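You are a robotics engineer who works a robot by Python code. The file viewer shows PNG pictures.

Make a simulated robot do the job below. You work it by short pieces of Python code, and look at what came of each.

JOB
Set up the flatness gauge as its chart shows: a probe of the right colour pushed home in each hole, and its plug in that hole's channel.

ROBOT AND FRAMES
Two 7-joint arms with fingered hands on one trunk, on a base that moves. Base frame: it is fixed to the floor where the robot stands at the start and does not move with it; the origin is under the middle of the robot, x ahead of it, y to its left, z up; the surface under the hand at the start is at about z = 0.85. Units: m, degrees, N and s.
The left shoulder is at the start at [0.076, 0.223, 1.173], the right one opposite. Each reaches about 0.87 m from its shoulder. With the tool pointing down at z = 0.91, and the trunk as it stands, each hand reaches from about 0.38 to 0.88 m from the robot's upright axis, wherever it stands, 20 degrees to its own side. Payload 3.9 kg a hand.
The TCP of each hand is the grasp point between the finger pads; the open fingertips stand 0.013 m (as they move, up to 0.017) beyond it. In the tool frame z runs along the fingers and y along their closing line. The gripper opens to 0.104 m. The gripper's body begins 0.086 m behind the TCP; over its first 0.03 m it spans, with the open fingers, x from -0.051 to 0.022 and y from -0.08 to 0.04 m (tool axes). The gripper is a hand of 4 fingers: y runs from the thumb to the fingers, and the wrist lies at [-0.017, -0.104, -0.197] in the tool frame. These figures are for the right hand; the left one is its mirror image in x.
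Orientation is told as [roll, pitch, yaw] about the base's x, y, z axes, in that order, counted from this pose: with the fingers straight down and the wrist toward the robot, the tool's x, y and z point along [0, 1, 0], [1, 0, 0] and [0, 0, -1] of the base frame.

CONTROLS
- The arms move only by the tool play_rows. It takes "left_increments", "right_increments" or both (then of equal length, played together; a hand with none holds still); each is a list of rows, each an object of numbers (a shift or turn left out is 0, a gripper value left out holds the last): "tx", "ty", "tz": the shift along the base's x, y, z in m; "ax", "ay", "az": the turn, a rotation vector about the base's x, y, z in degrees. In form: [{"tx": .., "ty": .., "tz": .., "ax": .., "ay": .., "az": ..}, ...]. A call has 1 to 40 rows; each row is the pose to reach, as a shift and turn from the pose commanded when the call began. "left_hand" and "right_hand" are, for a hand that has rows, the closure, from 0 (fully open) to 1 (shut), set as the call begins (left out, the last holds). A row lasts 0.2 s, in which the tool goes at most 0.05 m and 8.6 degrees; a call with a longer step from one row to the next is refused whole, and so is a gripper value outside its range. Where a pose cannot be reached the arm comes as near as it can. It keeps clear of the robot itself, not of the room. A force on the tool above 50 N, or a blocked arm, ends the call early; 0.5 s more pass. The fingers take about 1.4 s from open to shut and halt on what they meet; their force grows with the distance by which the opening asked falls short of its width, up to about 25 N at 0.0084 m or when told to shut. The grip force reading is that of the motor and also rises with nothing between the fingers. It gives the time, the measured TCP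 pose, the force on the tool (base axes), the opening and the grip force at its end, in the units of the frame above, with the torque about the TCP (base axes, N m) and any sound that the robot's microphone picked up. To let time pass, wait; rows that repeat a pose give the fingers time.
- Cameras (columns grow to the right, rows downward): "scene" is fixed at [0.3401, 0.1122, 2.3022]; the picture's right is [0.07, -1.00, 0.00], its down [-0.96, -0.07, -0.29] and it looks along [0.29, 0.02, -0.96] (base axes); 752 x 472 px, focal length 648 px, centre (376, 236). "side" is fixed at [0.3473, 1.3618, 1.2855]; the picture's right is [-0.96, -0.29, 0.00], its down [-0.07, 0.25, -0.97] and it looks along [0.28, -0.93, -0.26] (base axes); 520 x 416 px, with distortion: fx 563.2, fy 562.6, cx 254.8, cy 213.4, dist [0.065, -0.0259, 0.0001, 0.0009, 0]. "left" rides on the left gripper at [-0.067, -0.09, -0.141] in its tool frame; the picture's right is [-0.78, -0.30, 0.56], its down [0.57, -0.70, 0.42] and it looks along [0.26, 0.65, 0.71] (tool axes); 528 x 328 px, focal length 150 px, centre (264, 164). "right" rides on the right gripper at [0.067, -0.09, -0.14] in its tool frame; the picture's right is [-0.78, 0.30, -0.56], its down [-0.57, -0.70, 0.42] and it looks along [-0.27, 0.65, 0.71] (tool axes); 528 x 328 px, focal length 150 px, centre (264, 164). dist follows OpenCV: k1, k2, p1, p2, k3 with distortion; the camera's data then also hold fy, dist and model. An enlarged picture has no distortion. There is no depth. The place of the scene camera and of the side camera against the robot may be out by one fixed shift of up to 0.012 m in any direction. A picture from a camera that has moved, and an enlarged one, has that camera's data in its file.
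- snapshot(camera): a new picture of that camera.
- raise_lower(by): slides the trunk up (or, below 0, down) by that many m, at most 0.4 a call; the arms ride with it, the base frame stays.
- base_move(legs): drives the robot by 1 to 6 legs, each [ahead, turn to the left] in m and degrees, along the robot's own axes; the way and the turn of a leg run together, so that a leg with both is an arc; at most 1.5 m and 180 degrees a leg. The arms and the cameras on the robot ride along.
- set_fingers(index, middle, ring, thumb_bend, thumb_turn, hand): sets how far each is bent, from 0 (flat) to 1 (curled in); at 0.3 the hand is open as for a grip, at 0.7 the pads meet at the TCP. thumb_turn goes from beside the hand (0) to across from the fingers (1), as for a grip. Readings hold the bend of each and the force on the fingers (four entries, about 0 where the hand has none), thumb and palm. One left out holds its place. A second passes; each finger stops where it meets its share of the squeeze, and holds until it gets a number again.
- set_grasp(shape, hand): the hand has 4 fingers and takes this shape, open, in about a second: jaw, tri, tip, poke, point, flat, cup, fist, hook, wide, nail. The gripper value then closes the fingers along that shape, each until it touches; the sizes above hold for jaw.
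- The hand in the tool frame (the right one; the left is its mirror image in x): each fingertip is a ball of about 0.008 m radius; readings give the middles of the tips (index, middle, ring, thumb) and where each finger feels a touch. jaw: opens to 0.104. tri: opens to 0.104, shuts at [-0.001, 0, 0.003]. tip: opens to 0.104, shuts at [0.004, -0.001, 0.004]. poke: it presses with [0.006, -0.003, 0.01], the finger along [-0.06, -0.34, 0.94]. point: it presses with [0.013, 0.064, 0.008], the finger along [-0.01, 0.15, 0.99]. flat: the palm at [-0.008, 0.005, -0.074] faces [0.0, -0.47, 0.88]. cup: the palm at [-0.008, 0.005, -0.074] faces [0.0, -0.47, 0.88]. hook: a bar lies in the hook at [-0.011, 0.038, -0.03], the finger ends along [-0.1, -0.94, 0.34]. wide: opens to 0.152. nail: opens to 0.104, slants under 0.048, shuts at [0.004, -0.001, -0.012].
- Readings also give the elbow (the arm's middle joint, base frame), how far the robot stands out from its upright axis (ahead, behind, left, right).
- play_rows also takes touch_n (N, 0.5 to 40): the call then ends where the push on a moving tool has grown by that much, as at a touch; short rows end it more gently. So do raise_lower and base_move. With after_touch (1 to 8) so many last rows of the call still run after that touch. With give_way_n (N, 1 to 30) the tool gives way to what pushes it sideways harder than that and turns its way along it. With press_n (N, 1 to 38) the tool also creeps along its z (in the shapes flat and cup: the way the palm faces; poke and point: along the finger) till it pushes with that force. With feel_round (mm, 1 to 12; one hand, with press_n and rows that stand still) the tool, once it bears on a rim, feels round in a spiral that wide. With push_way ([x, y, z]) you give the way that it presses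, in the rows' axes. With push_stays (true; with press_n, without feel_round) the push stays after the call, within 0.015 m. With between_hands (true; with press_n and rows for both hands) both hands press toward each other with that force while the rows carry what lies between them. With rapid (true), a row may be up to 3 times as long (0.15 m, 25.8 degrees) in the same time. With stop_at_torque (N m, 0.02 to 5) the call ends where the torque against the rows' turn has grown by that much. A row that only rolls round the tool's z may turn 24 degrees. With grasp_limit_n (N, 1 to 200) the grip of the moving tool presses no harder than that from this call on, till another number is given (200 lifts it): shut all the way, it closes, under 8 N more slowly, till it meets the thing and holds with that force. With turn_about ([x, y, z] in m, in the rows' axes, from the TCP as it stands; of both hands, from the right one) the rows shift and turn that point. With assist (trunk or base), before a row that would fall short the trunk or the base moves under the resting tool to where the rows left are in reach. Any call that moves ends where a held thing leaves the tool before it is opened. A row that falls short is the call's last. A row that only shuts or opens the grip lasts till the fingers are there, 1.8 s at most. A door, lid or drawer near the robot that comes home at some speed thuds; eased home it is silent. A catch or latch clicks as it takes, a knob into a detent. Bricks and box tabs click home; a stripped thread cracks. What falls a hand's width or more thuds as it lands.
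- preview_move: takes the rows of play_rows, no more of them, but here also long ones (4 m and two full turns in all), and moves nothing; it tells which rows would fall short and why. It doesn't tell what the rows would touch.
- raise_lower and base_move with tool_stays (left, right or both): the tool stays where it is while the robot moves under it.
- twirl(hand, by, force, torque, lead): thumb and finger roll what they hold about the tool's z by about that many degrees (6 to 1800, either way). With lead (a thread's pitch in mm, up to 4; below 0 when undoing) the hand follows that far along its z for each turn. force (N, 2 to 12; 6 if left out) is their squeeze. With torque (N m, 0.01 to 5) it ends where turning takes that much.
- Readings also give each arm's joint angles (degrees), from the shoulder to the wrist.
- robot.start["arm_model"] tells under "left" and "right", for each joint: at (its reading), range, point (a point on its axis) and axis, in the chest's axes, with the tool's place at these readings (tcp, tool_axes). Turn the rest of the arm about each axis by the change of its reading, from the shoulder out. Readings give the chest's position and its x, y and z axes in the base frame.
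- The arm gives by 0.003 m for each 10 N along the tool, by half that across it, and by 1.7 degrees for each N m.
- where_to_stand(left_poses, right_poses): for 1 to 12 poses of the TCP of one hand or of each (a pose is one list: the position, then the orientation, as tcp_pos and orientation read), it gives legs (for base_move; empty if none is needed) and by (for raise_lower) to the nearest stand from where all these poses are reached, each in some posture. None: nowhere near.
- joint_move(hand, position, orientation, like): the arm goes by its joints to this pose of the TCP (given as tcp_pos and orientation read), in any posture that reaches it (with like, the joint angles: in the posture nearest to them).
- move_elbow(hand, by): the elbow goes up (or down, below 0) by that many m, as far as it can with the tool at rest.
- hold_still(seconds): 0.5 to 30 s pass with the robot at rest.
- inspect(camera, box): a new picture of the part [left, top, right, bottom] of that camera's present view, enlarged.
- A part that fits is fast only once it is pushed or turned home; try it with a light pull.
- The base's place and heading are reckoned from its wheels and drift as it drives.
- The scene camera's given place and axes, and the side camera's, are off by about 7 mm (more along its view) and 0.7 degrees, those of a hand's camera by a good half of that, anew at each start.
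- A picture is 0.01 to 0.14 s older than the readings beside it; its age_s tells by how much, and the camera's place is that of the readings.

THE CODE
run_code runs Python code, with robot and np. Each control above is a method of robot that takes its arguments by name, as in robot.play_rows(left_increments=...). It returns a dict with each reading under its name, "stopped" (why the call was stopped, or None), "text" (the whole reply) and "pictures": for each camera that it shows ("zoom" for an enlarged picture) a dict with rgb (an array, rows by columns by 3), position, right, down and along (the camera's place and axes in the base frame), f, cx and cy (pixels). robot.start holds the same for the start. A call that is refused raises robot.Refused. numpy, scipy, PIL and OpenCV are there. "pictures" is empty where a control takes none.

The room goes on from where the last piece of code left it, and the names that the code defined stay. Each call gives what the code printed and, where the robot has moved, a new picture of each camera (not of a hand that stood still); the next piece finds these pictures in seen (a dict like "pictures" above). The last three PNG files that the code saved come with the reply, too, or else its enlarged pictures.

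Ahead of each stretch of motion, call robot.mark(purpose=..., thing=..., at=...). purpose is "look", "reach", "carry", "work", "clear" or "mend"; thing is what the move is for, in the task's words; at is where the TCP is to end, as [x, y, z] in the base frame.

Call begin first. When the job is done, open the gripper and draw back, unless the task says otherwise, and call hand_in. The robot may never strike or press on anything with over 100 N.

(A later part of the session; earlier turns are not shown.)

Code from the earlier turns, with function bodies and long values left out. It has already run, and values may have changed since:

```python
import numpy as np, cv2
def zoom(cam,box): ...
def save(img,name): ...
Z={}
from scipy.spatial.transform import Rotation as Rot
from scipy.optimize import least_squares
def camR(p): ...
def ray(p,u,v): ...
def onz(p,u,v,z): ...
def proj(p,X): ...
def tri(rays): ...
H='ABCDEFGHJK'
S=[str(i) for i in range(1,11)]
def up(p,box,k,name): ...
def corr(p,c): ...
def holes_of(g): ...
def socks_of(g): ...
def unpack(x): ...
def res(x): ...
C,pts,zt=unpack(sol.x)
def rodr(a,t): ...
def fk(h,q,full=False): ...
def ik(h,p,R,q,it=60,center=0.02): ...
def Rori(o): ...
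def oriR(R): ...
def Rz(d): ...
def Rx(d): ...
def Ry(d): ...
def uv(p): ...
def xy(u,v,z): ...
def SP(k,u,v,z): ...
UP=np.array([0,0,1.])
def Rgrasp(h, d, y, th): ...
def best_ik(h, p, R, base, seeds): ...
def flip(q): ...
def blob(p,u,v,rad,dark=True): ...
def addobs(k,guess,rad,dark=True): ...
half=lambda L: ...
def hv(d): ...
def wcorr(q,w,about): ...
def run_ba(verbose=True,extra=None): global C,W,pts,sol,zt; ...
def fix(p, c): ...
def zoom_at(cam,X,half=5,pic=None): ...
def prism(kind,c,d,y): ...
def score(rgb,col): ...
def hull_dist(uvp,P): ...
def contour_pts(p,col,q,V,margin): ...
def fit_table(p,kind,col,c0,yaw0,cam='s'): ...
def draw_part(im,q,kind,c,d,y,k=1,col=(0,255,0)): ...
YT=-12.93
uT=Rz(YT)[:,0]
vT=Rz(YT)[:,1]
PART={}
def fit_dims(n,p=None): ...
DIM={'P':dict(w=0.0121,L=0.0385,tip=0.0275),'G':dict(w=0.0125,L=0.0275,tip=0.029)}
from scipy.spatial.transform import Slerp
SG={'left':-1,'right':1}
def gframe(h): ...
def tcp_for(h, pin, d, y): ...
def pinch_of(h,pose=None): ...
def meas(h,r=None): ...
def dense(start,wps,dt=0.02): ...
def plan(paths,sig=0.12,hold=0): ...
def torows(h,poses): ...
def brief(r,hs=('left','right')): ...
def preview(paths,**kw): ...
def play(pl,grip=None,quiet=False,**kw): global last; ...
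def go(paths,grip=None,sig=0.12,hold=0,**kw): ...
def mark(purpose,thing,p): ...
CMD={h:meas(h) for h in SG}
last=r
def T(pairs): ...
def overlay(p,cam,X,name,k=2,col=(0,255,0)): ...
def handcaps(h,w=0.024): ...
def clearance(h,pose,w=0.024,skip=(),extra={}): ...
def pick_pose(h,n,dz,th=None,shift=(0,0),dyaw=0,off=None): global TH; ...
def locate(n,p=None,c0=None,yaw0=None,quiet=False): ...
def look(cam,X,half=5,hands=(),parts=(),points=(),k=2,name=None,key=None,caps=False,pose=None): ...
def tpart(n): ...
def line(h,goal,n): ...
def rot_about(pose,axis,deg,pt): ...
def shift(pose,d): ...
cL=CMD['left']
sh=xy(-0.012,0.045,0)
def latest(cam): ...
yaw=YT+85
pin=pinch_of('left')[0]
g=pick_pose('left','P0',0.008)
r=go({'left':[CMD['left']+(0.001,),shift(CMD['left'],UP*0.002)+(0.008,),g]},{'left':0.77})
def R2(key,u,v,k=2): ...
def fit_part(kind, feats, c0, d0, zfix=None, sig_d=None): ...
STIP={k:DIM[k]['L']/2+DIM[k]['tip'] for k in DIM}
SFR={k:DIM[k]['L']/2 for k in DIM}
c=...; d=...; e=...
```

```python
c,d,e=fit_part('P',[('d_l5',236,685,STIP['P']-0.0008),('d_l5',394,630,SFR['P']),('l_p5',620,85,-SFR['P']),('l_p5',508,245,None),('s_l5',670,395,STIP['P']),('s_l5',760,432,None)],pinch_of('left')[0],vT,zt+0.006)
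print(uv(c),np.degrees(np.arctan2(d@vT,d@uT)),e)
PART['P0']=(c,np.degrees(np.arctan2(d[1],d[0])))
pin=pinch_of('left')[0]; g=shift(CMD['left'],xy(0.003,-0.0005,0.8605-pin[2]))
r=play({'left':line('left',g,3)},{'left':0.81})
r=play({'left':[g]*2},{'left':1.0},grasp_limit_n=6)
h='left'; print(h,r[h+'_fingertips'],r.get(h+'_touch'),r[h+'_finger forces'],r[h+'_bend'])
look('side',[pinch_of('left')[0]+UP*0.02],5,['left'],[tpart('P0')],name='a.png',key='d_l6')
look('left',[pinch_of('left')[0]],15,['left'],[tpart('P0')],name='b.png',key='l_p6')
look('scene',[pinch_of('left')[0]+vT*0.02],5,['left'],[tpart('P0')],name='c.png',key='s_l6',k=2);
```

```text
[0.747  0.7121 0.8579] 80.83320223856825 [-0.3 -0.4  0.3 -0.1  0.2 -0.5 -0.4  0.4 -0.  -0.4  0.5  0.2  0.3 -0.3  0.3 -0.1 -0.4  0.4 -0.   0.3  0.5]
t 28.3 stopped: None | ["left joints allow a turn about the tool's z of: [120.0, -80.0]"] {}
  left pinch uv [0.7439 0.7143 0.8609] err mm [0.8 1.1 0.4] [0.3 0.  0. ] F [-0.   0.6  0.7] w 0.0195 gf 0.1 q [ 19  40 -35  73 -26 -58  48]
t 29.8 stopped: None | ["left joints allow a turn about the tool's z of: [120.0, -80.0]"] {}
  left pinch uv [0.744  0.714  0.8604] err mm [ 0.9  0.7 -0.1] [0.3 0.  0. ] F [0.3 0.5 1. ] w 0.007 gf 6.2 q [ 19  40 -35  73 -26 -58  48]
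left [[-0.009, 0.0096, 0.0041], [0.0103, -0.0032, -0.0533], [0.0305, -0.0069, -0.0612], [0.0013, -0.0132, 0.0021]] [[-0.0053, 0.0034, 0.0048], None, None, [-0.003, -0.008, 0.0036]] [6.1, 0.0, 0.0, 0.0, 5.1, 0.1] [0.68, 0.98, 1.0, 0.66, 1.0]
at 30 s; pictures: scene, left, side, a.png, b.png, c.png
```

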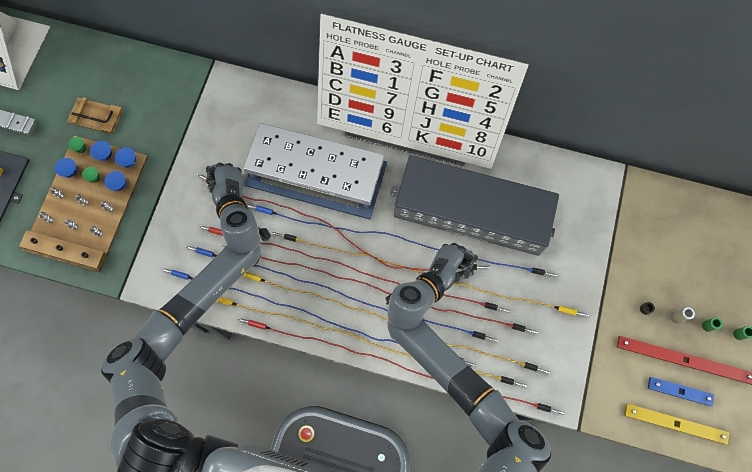

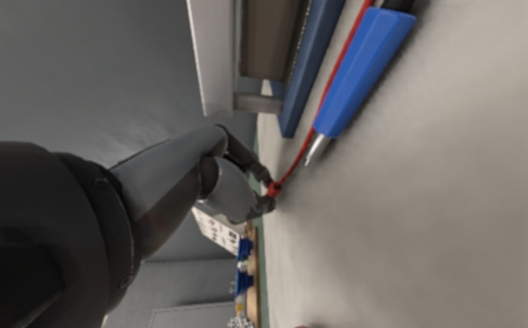

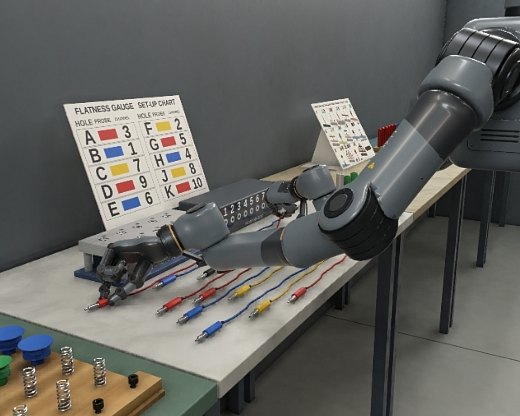

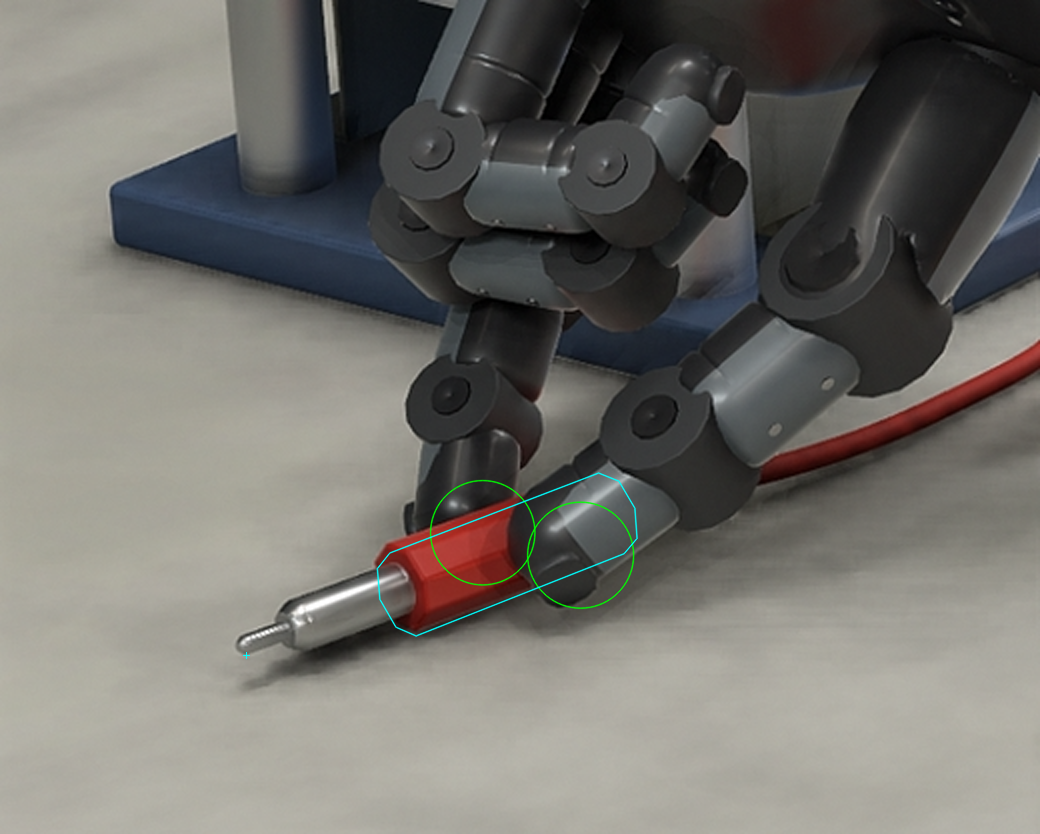

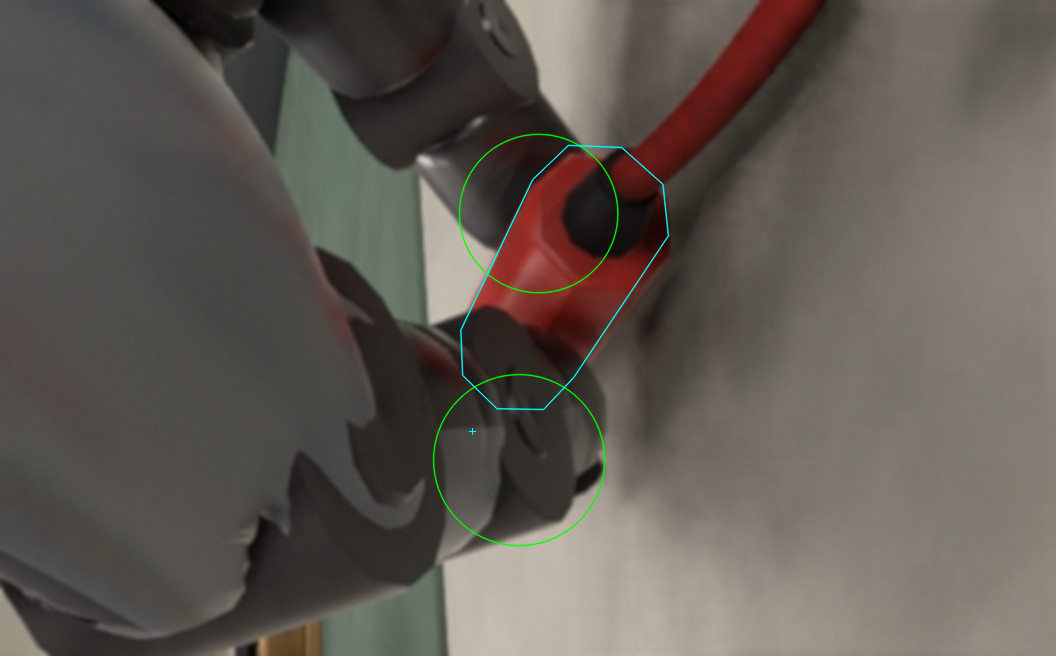

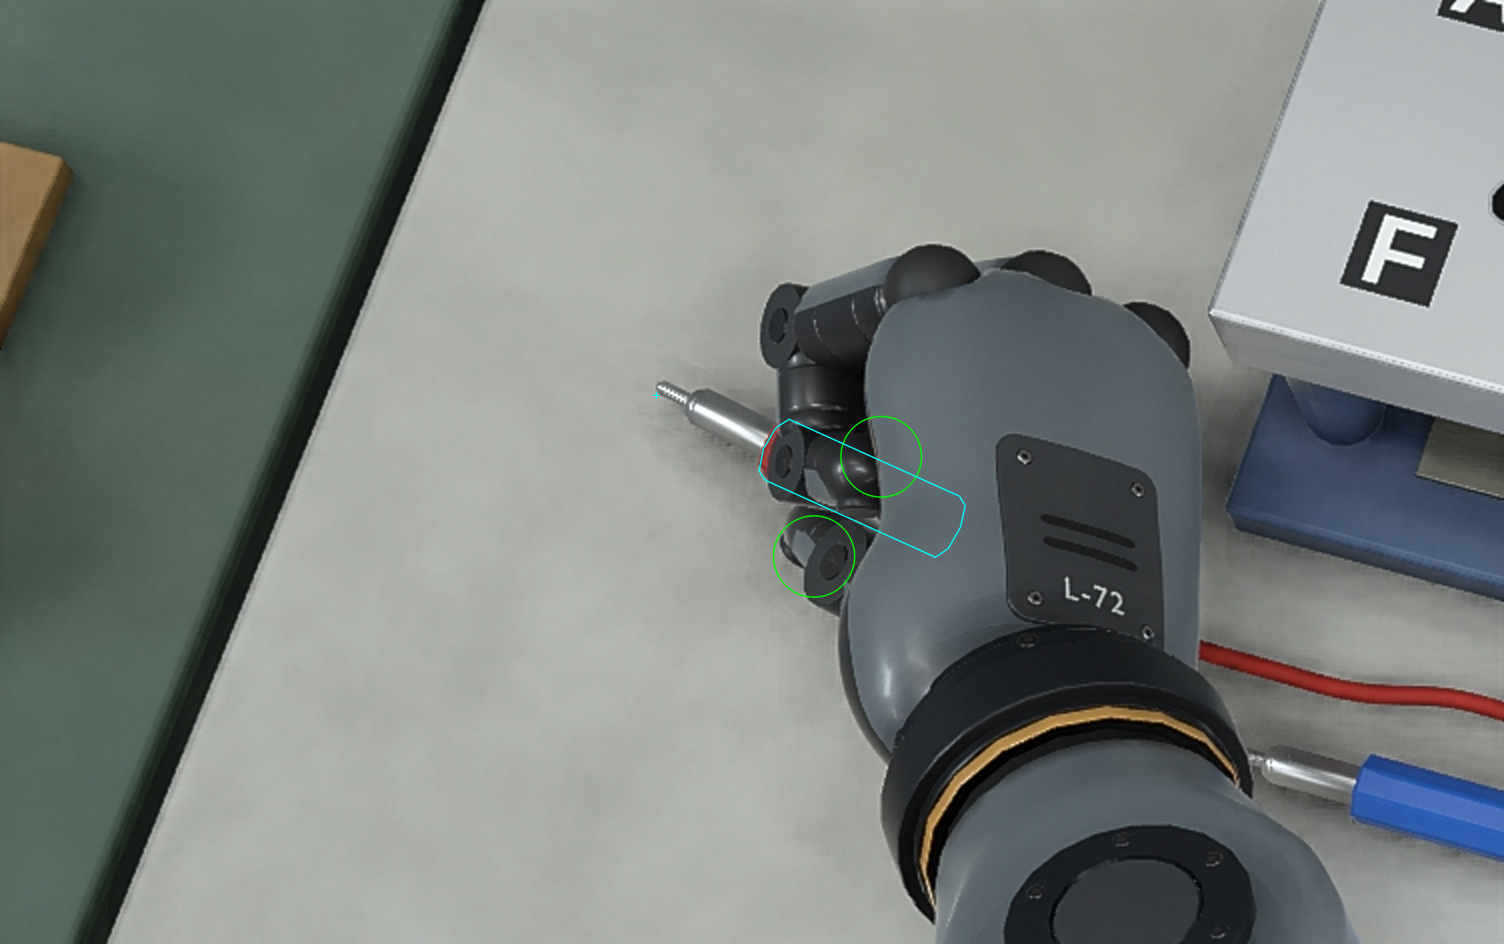

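```python
INH={}
def set_inh(h,kind,c,d,pose=None):
    p,R=pose or CMD[h]; INH[h]=(kind,R.T@(c-p),R.T@d)
    o,G=gframe(h); print(h,'in hand: c',np.round(G.T@(INH[h][1]-o)*1000,1),'d(deg y,n)',np.round(np.degrees(G.T@INH[h][2])[1:],1))
def held(h,pose=None):
    p,R=pose or CMD[h]; k,c,d=INH[h]; return k,p+R@c,R@d,R@gframe(h)[1][:,1]
def tip_of(h,pose=None):
    k,c,d,y=held(h,pose); return c+d*STIP[k]
def aim(h,tip,d,y):
    k,c,dt=INH[h]; yt=gframe(h)[1][:,1]; yt=yt-dt*(yt@dt); yt/=np.linalg.norm(yt); y=y-d*(y@d); y=y/np.linalg.norm(y)
    R=np.stack([d,y,np.cross(d,y)],1)@np.stack([dt,yt,np.cross(dt,yt)],1).T
    return tip-R@(c+dt*STIP[k]),R
c,d,e=fit_part('P',[('d_l6',240,645,STIP['P']-0.0008),('d_l6',397,588,SFR['P']),('l_p6',605,208,-SFR['P']),('s_l6',658,385,STIP['P']),('s_l6',765,437,None)],pinch_of('left')[0],vT,zt+0.006)
print(uv(c),np.degrees(np.arctan2(d@vT,d@uT)),e); set_inh('left','P',c,d)
look('scene',[pinch_of('right')[0]-vT*0.02],5,['right'],name='a.png',key='s_r6',k=2)
look('right',[pinch_of('right')[0]],15,['right'],name='b.png',key='r_r6')
look('side',[pinch_of('right')[0]],5,['right'],name='c.png',key='d_r6');
```

```text
[0.7476 0.7122 0.858 ] 79.00292352387049 [-0.3 -0.3  0.2 -0.4 -0.2 -0.1 -0.3  0.3 -0.   0.3  0.1  0.1  0.1  0.2 -0.1 -0.1  0.4 -0.   0.4  0.4]
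left in hand: c [-0.6  4.6  2.5] d(deg y,n) [ 6.  -0.3]
at 30 s; pictures: a.png, b.png, c.png
```

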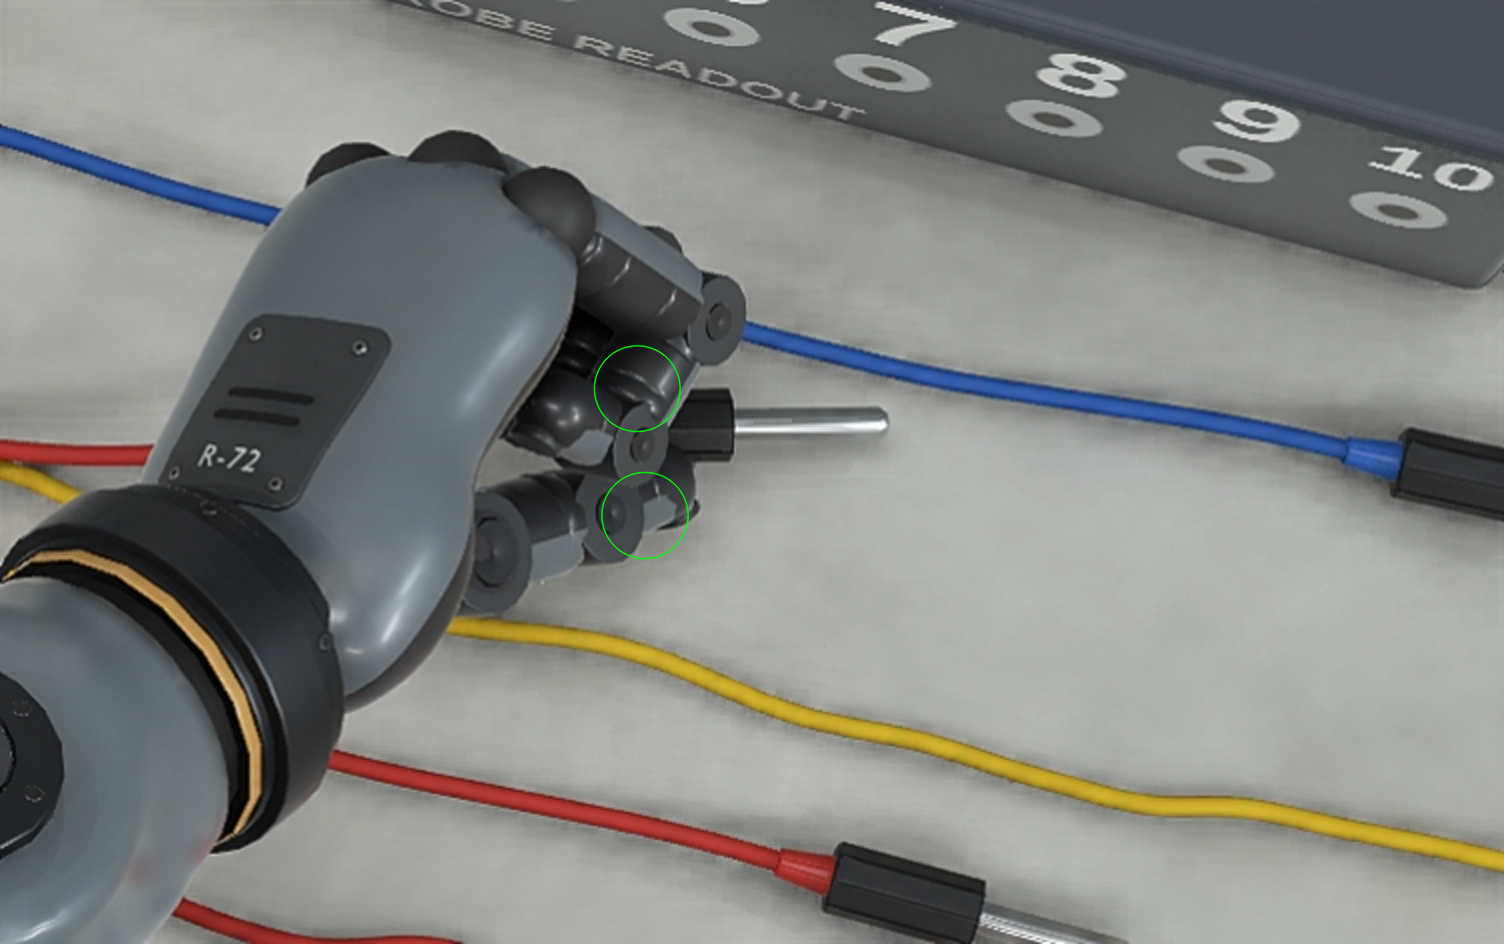

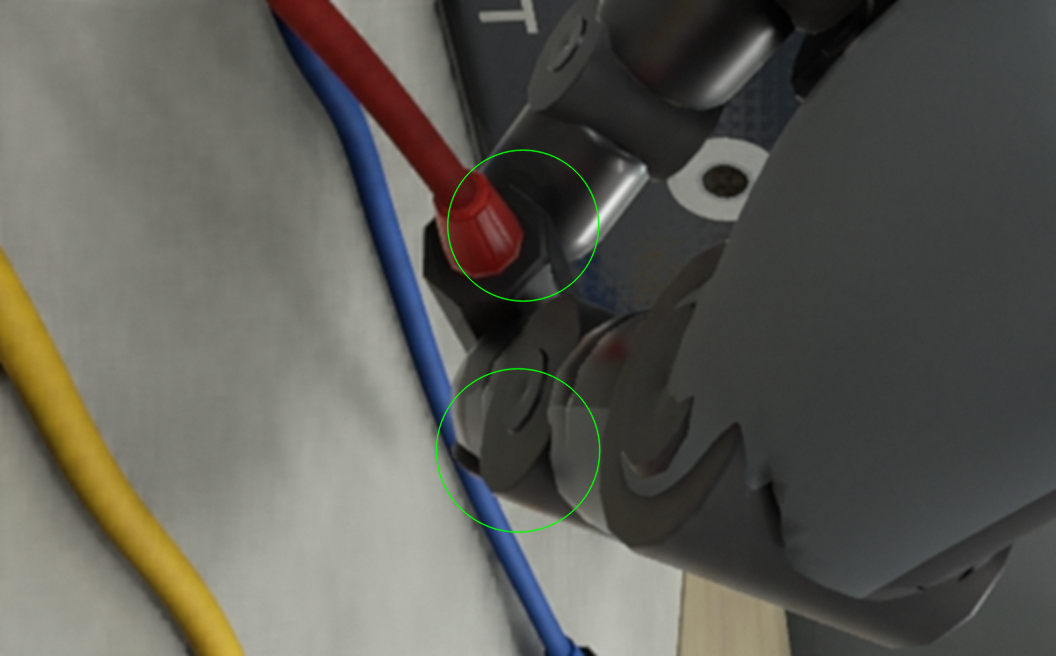

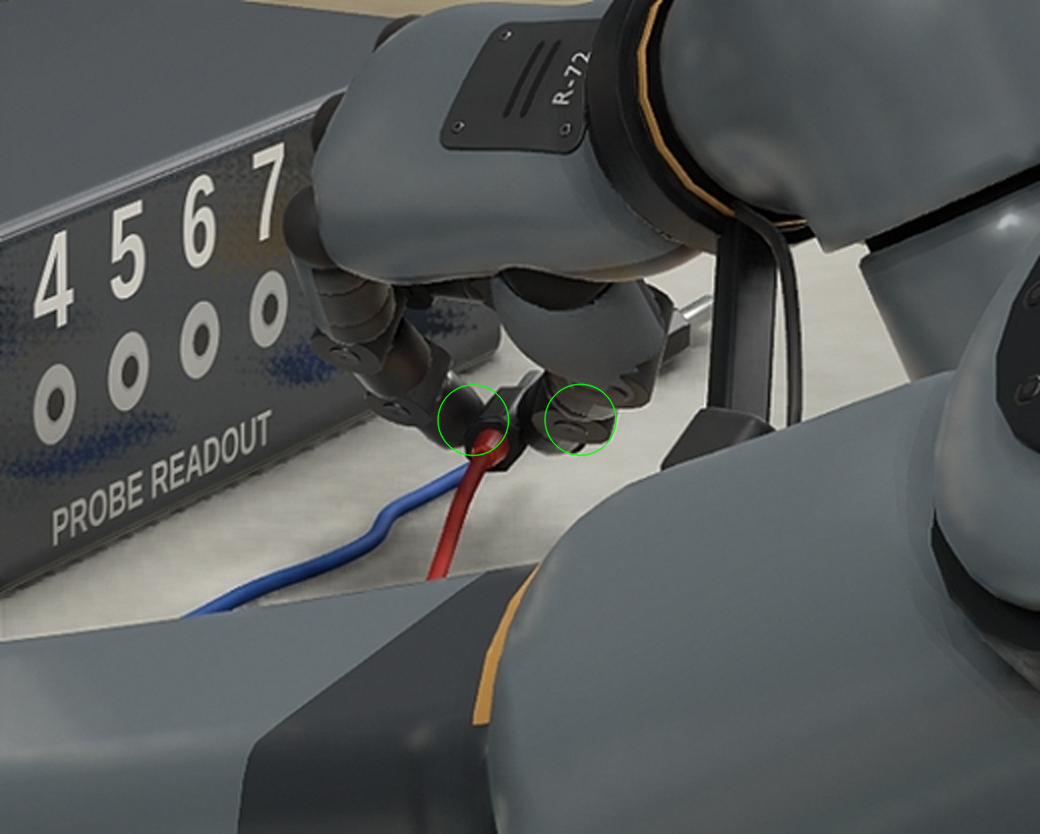

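```python
pr=pinch_of('right')
c,d,e=fit_part('G',[('s_r6',888,420,STIP['G']),('s_r6',733,425,SFR['G']),('r_r6',484,243,-SFR['G']),('d_r6',491,440,-SFR['G'])],pr[0],pr[1],sig_d=5)
print(uv(c),np.degrees(np.arctan2(d@vT,d@uT)),np.degrees(d[2]),e); set_inh('right','G',c,d)
YT=-12.80; uT=Rz(YT)[:,0]; vT=Rz(YT)[:,1]
BOX={'plate':([0.777,0.335,0.906],[0.895,0.635,0.9315]),'gbase':([0.762,0.325,0.84],[0.907,0.640,0.861]),'under':([0.779,0.34,0.85],[0.892,0.632,0.91]),
     'box':([0.7817,-0.066,0.84],[0.92,0.280,0.934]),'table':([0.43,-0.3,0.7],[1.06,0.9,0.8505]),'chart':([0.937,0.09,0.9],[1.05,0.51,1.0])}
def mix(a,b,s):
    return (a[0]+(b[0]-a[0])*s,Slerp([0,1],Rot.from_matrix(np.stack([a[1],b[1]])))(s).as_matrix())
def path_clear(pl,extra={}):
    for h in pl:
        worst={}
        for i,ps in enumerate(pl[h]):
            cl=clearance(h,ps,0.014,extra=extra)
            if h in INH:
                t=uv(tip_of(h,ps))
                for bn,(lo,hi) in {**BOX,**extra}.items():
                    dd=np.maximum(np.array(lo)-t,t-np.array(hi)); dd=np.linalg.norm(np.maximum(dd,0)) if (dd>0).any() else dd.max()
                    if dd<0.02: cl['tip-'+bn]=(round(dd*1000),'')
            for k,v in cl.items():
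                if v[0]<worst.get(k,(99,))[0]: worst[k]=(v[0],v[1],i)
        print(h,len(pl[h]),'rows; least clearance',worst)
gL=aim('left',pts['G']+UP*0.008,-UP,Rz(10)@uT); gR=aim('right',pts['5']-uT*0.008,uT,vT)
a=CMD['left']; m=mix(a,gL,0.55); m[0][2]=1.02; w1=mix(a,gL,0.08); w1=(a[0]+xy(-0.012,0.005,0.06),w1[1])
m2=(gL[0]+UP*0.025,gL[1])
b_=CMD['right']; w2=mix(b_,gR,0.8); w2=(gR[0]+xy(-0.035,-0.005,0.008),w2[1])
paths={'left':[w1+(0.1,),m,m2,gL+(0.08,)],'right':[w2,shift(gR,-uT*0.015),gR+(0.06,)]}
pl=plan(paths); path_clear(pl); print(preview(paths))
```

```text
[0.7079 0.0824 0.8781] -73.6035375905506 0.4362530630174116 [ 0.  -0.2  0.  -0.1  0.4 -0.1  0.3  0.2  0.  -0.4 -0.2  0.2  0.2 -0.1 -0.1 -0.1 -0. ]
right in hand: c [ 2.9  5.  -2.6] d(deg y,n) [1.7 0.4]
left 19 rows; least clearance {'plate': (7, 'idx', 0), 'under': (13, 'idx', 0), 'table': (11, 'thumb', 0), 'tip-table': (10, '', 0), 'tip-plate': (8, '', 18)}
right 19 rows; least clearance {'tip-box': (8, '', 18)}
every row is in reach
left fingertips at the last pose, as now bent (base frame): [[0.918, 0.341, 0.986], [0.904, 0.391, 1.018], [0.895, 0.409, 1.012], [0.895, 0.344, 0.987]]
right fingertips at the last pose, as now bent (base frame): [[0.738, -0.035, 0.892], [0.701, -0.046, 0.945], [0.707, -0.056, 0.962], [0.732, -0.059, 0.894]]
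at 30 s; pictures: scene, side
```

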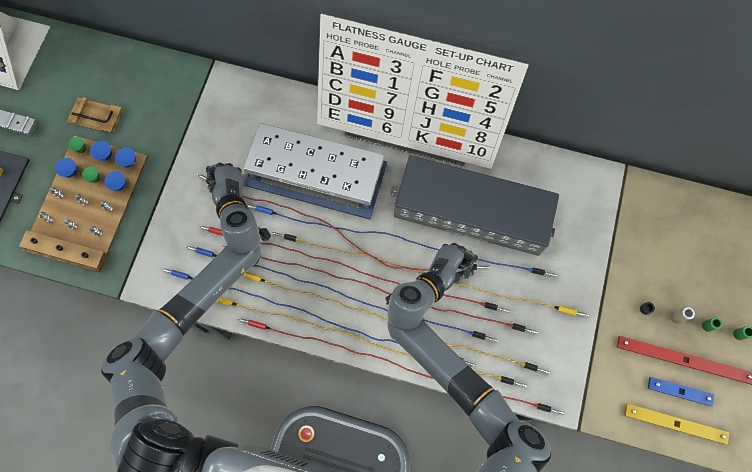

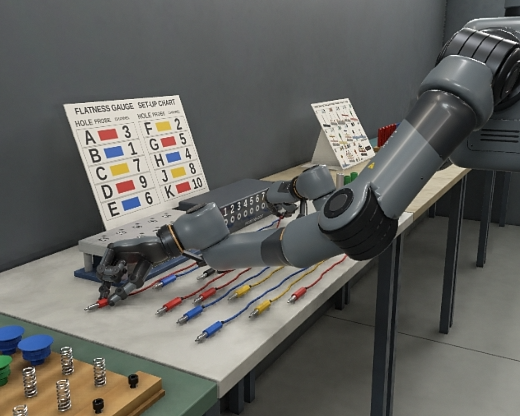

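```python
mark('carry','red lead: probe to hole G, plug to channel 5',gL[0])
r=play(pl,{'left':1.0,'right':1.0},grasp_limit_n=200)
for h in SG: print(h,r[h+'_fingertips'],r.get(h+'_touch'),r[h+'_finger forces'],r[h+'_bend'])
look('side',[tip_of('left')+UP*0.02],5,['left'],[held('left')],[pts[n] for n in H],name='a.png',key='d_h')
look('scene',[tip_of('left')],5,['left'],[held('left')],[pts[n] for n in H],name='b.png',key='s_h',k=2)
look('scene',[tip_of('right')],5,['right'],[held('right')],[pts[n] for n in S],name='c.png',key='s_k',k=2);
```

```text
t 30.9 stopped: stopped in row 4 (left hand): the held thing left the tool; the commanded pose is now the measured one | ["left joints allow a turn about the tool's z of: [130.0, -90.0]", "right joints allow a turn about the tool's z of: [100.0, -170.0]", 'stopped in row 4 (left hand): the held thing left the tool; the commanded pose is now the measured one'] {}
  left pinch uv [0.7421 0.7129 0.8755] err mm [0. 0. 0.] [0. 0. 0.] F [0.1 0.  0.6] w 0.0 gf 19.5 q [ 17  41 -33  77 -23 -60  46]
  right pinch uv [0.704  0.0839 0.8808] err mm [0. 0. 0.] [0. 0. 0.] F [ 0.9 -0.3 -0.1] w 0.0087 gf 13.5 q [ 32  34 -66  90 -22 -81  54]
left [[-0.0082, -0.0009, 0.0025], [0.0106, -0.0045, -0.0464], [0.0294, -0.0069, -0.0533], [0.0042, 0.0001, 0.0011]] None [0.0, 0.1, 0.0, 0.1, 0.0, 0.0] [0.72, 0.93, 0.95, 0.7, 1.0]
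right [[0.0077, 0.0089, 0.0039], [-0.0111, -0.0019, -0.0575], [-0.0297, -0.0047, -0.0637], [-0.0011, -0.0122, 0.0019]] [[0.0069, 0.0055, 0.0043], None, None, [0.0019, -0.008, 0.004]] [10.9, 0.0, 0.0, 0.1, 10.8, 0.0] [0.69, 1.0, 1.0, 0.66, 1.0]
at 31 s; pictures: scene, right, left, side, a.png, b.png, c.png
```

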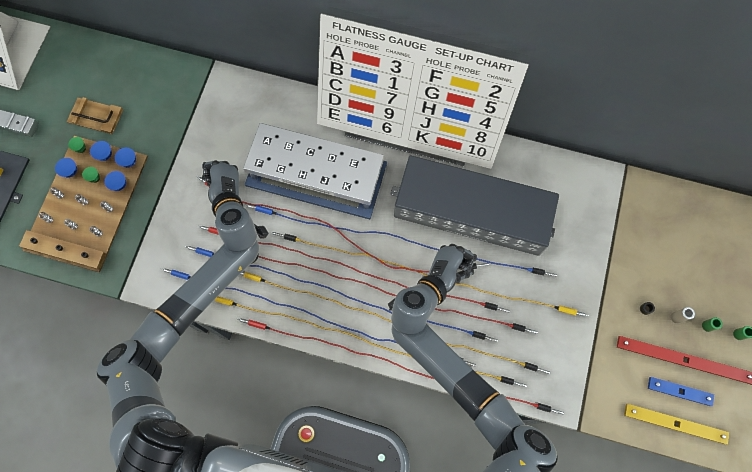

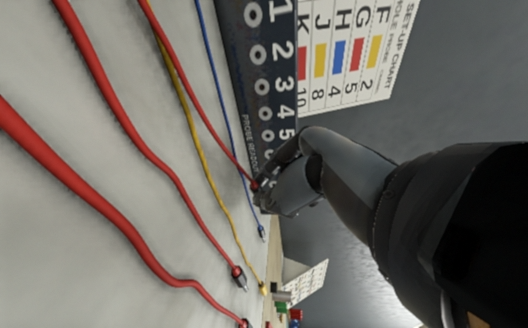

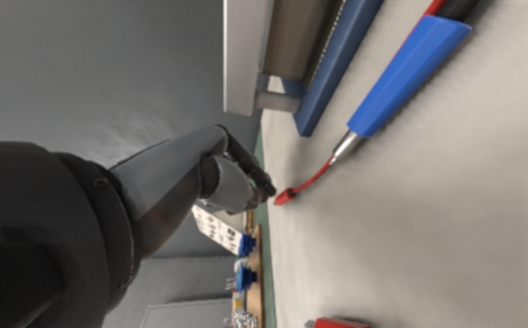

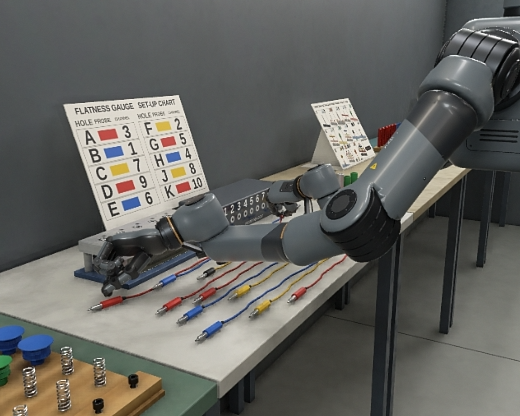

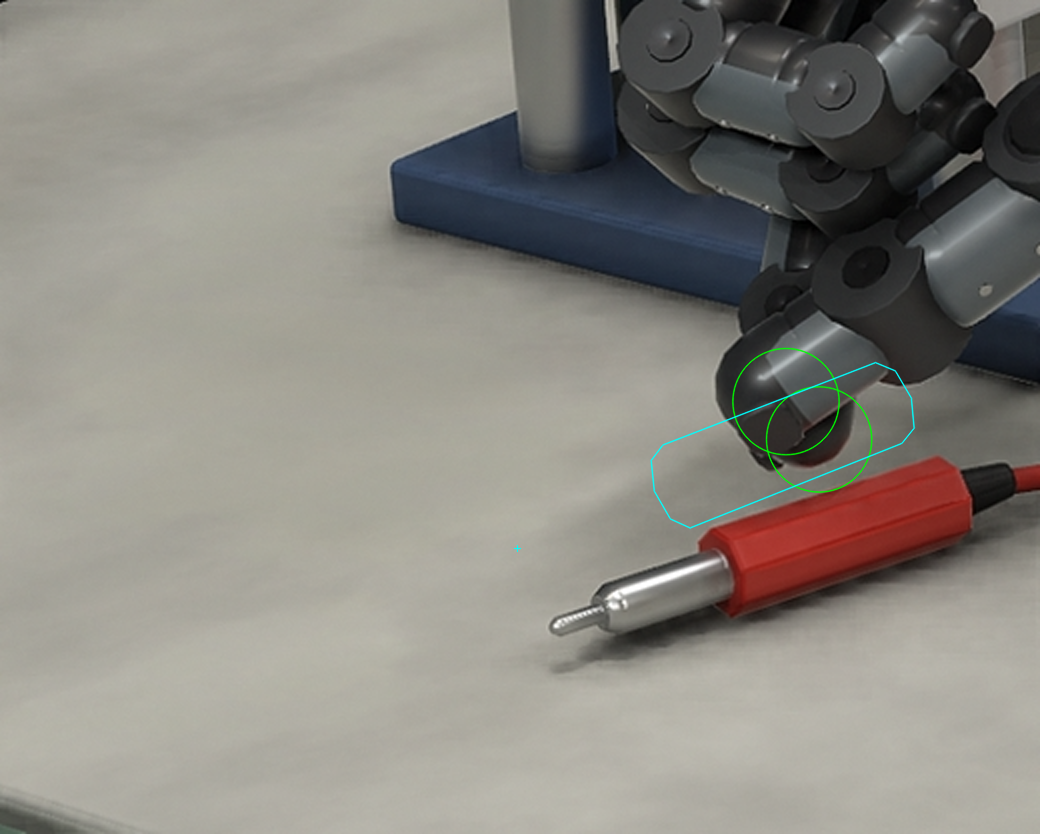

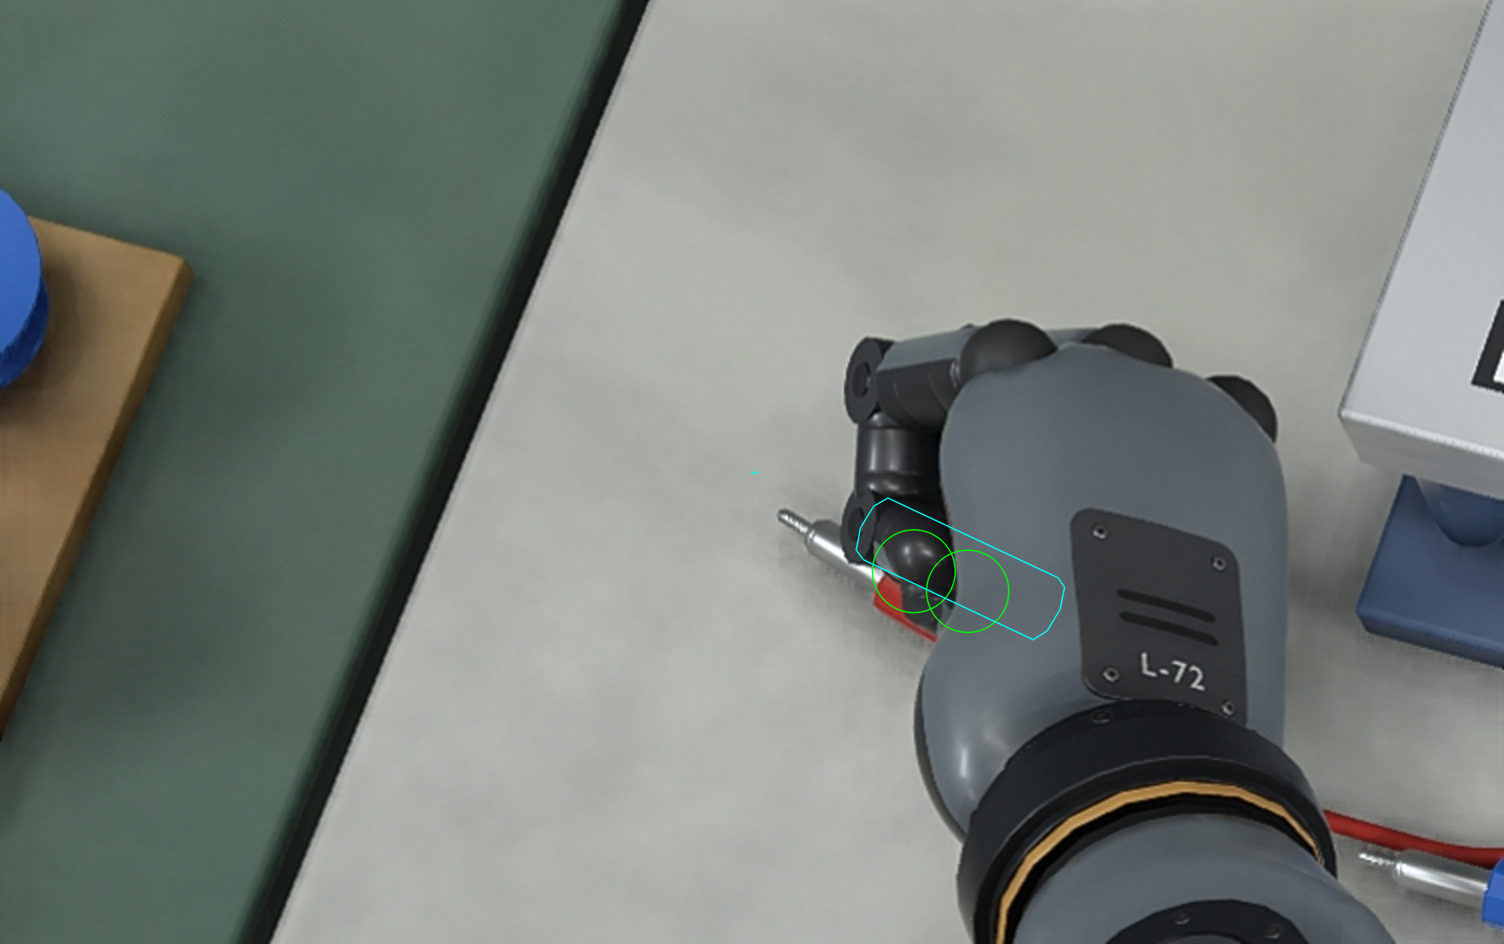

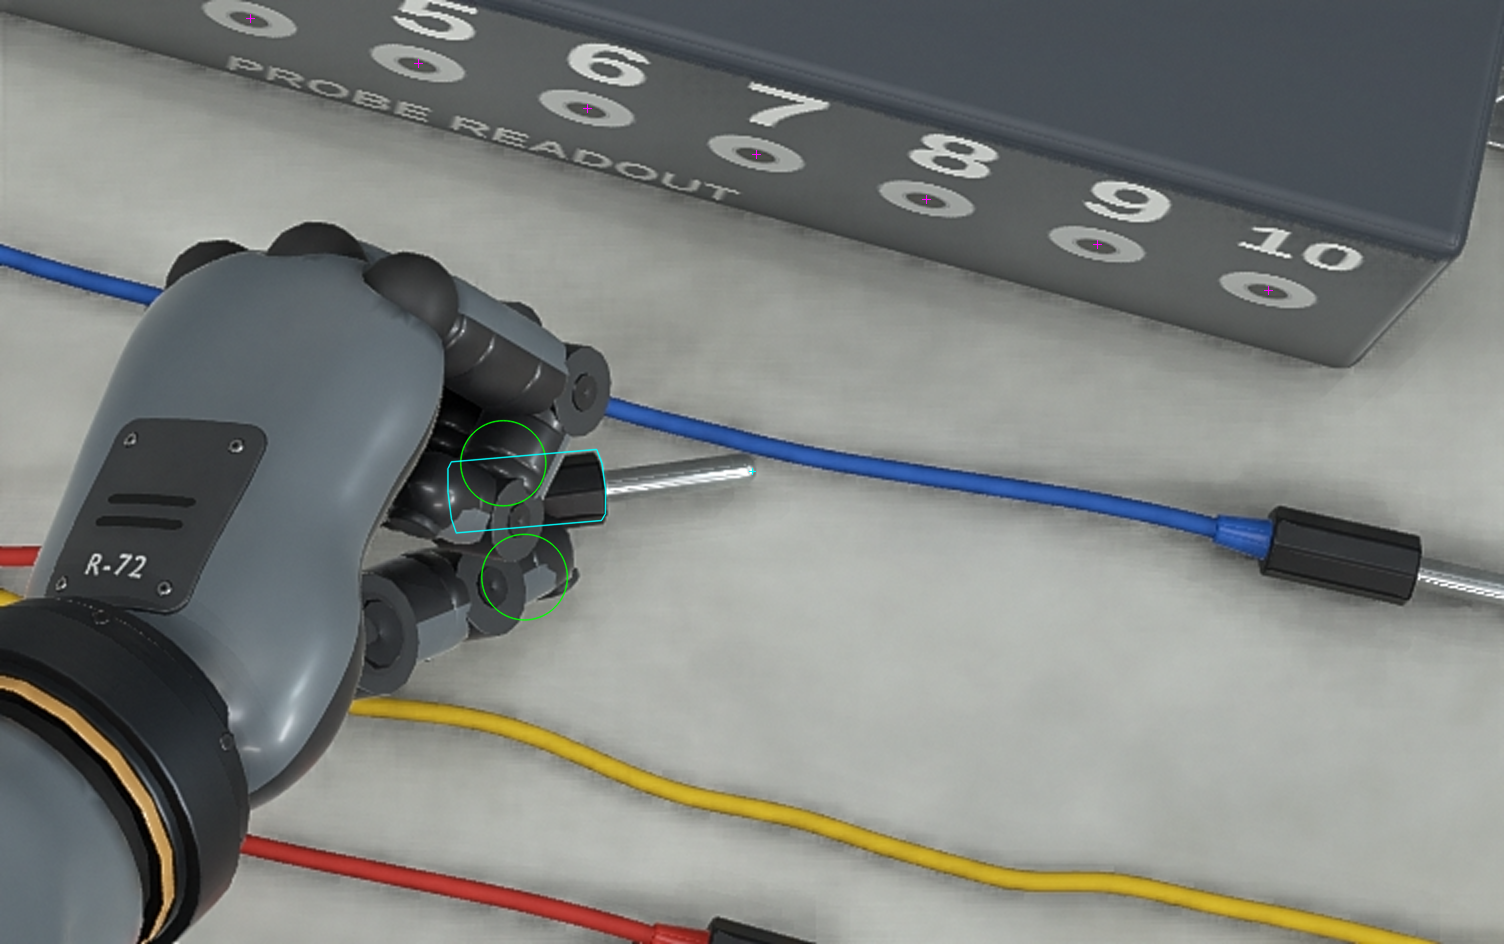

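```python
mark('mend','red probe',CMD['left'][0]-UP*0.015)
del INH['left']
r=robot.set_fingers(index=0.61,thumb_bend=0.61,thumb_turn=0.89,hand='left'); last=r; brief(r)
for h in SG: print(h,r[h+'_fingertips'],r.get(h+'_touch'),r[h+'_finger forces'],r[h+'_bend'])
look('side',[pinch_of('left')[0]+UP*0.01],5,['left'],name='a.png',key='d_l7')
look('left',[pinch_of('left')[0]],15,['left'],name='b.png',key='l_p7')
look('scene',[pinch_of('left')[0]+vT*0.02],5,['left'],name='c.png',key='s_l7',k=2);
```

```text
t 32.3 stopped: None | [] {}
  left pinch uv [0.7405 0.7136 0.874 ] err mm [-1.6  0.7 -1.5] [-0.  -0.1 -0. ] F [-0.1 -0.4 -0.9] w 0.0 gf 0.1 q [ 17  41 -33  77 -23 -60  46]
  right pinch uv [0.7032 0.0847 0.8827] err mm [-0.9  0.7  1.9] [-0.  -0.1  0. ] F [ 0.2 -0.7 -0.6] w 0.0086 gf 14.2 q [ 32  34 -66  90 -22 -81  54]
left [[-0.0058, -0.0085, -0.0035], [0.0115, -0.0039, -0.0503], [0.0306, -0.0074, -0.0572], [0.0038, -0.0054, -0.0019]] None [0.0, 0.1, 0.0, 0.1, 0.1, 0.1] [0.76, 0.95, 0.97, 0.63, 1.0]
right [[0.0077, 0.0089, 0.0039], [-0.0111, -0.0019, -0.0575], [-0.0297, -0.0047, -0.0637], [-0.0011, -0.0122, 0.0019]] [[0.0069, 0.0047, 0.0047], None, None, [0.0017, -0.0083, 0.0039]] [11.0, 0.1, 0.0, 0.1, 10.8, 0.0] [0.69, 1.0, 1.0, 0.66, 1.0]
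at 32 s; pictures: scene, side, a.png, b.png, c.png
```

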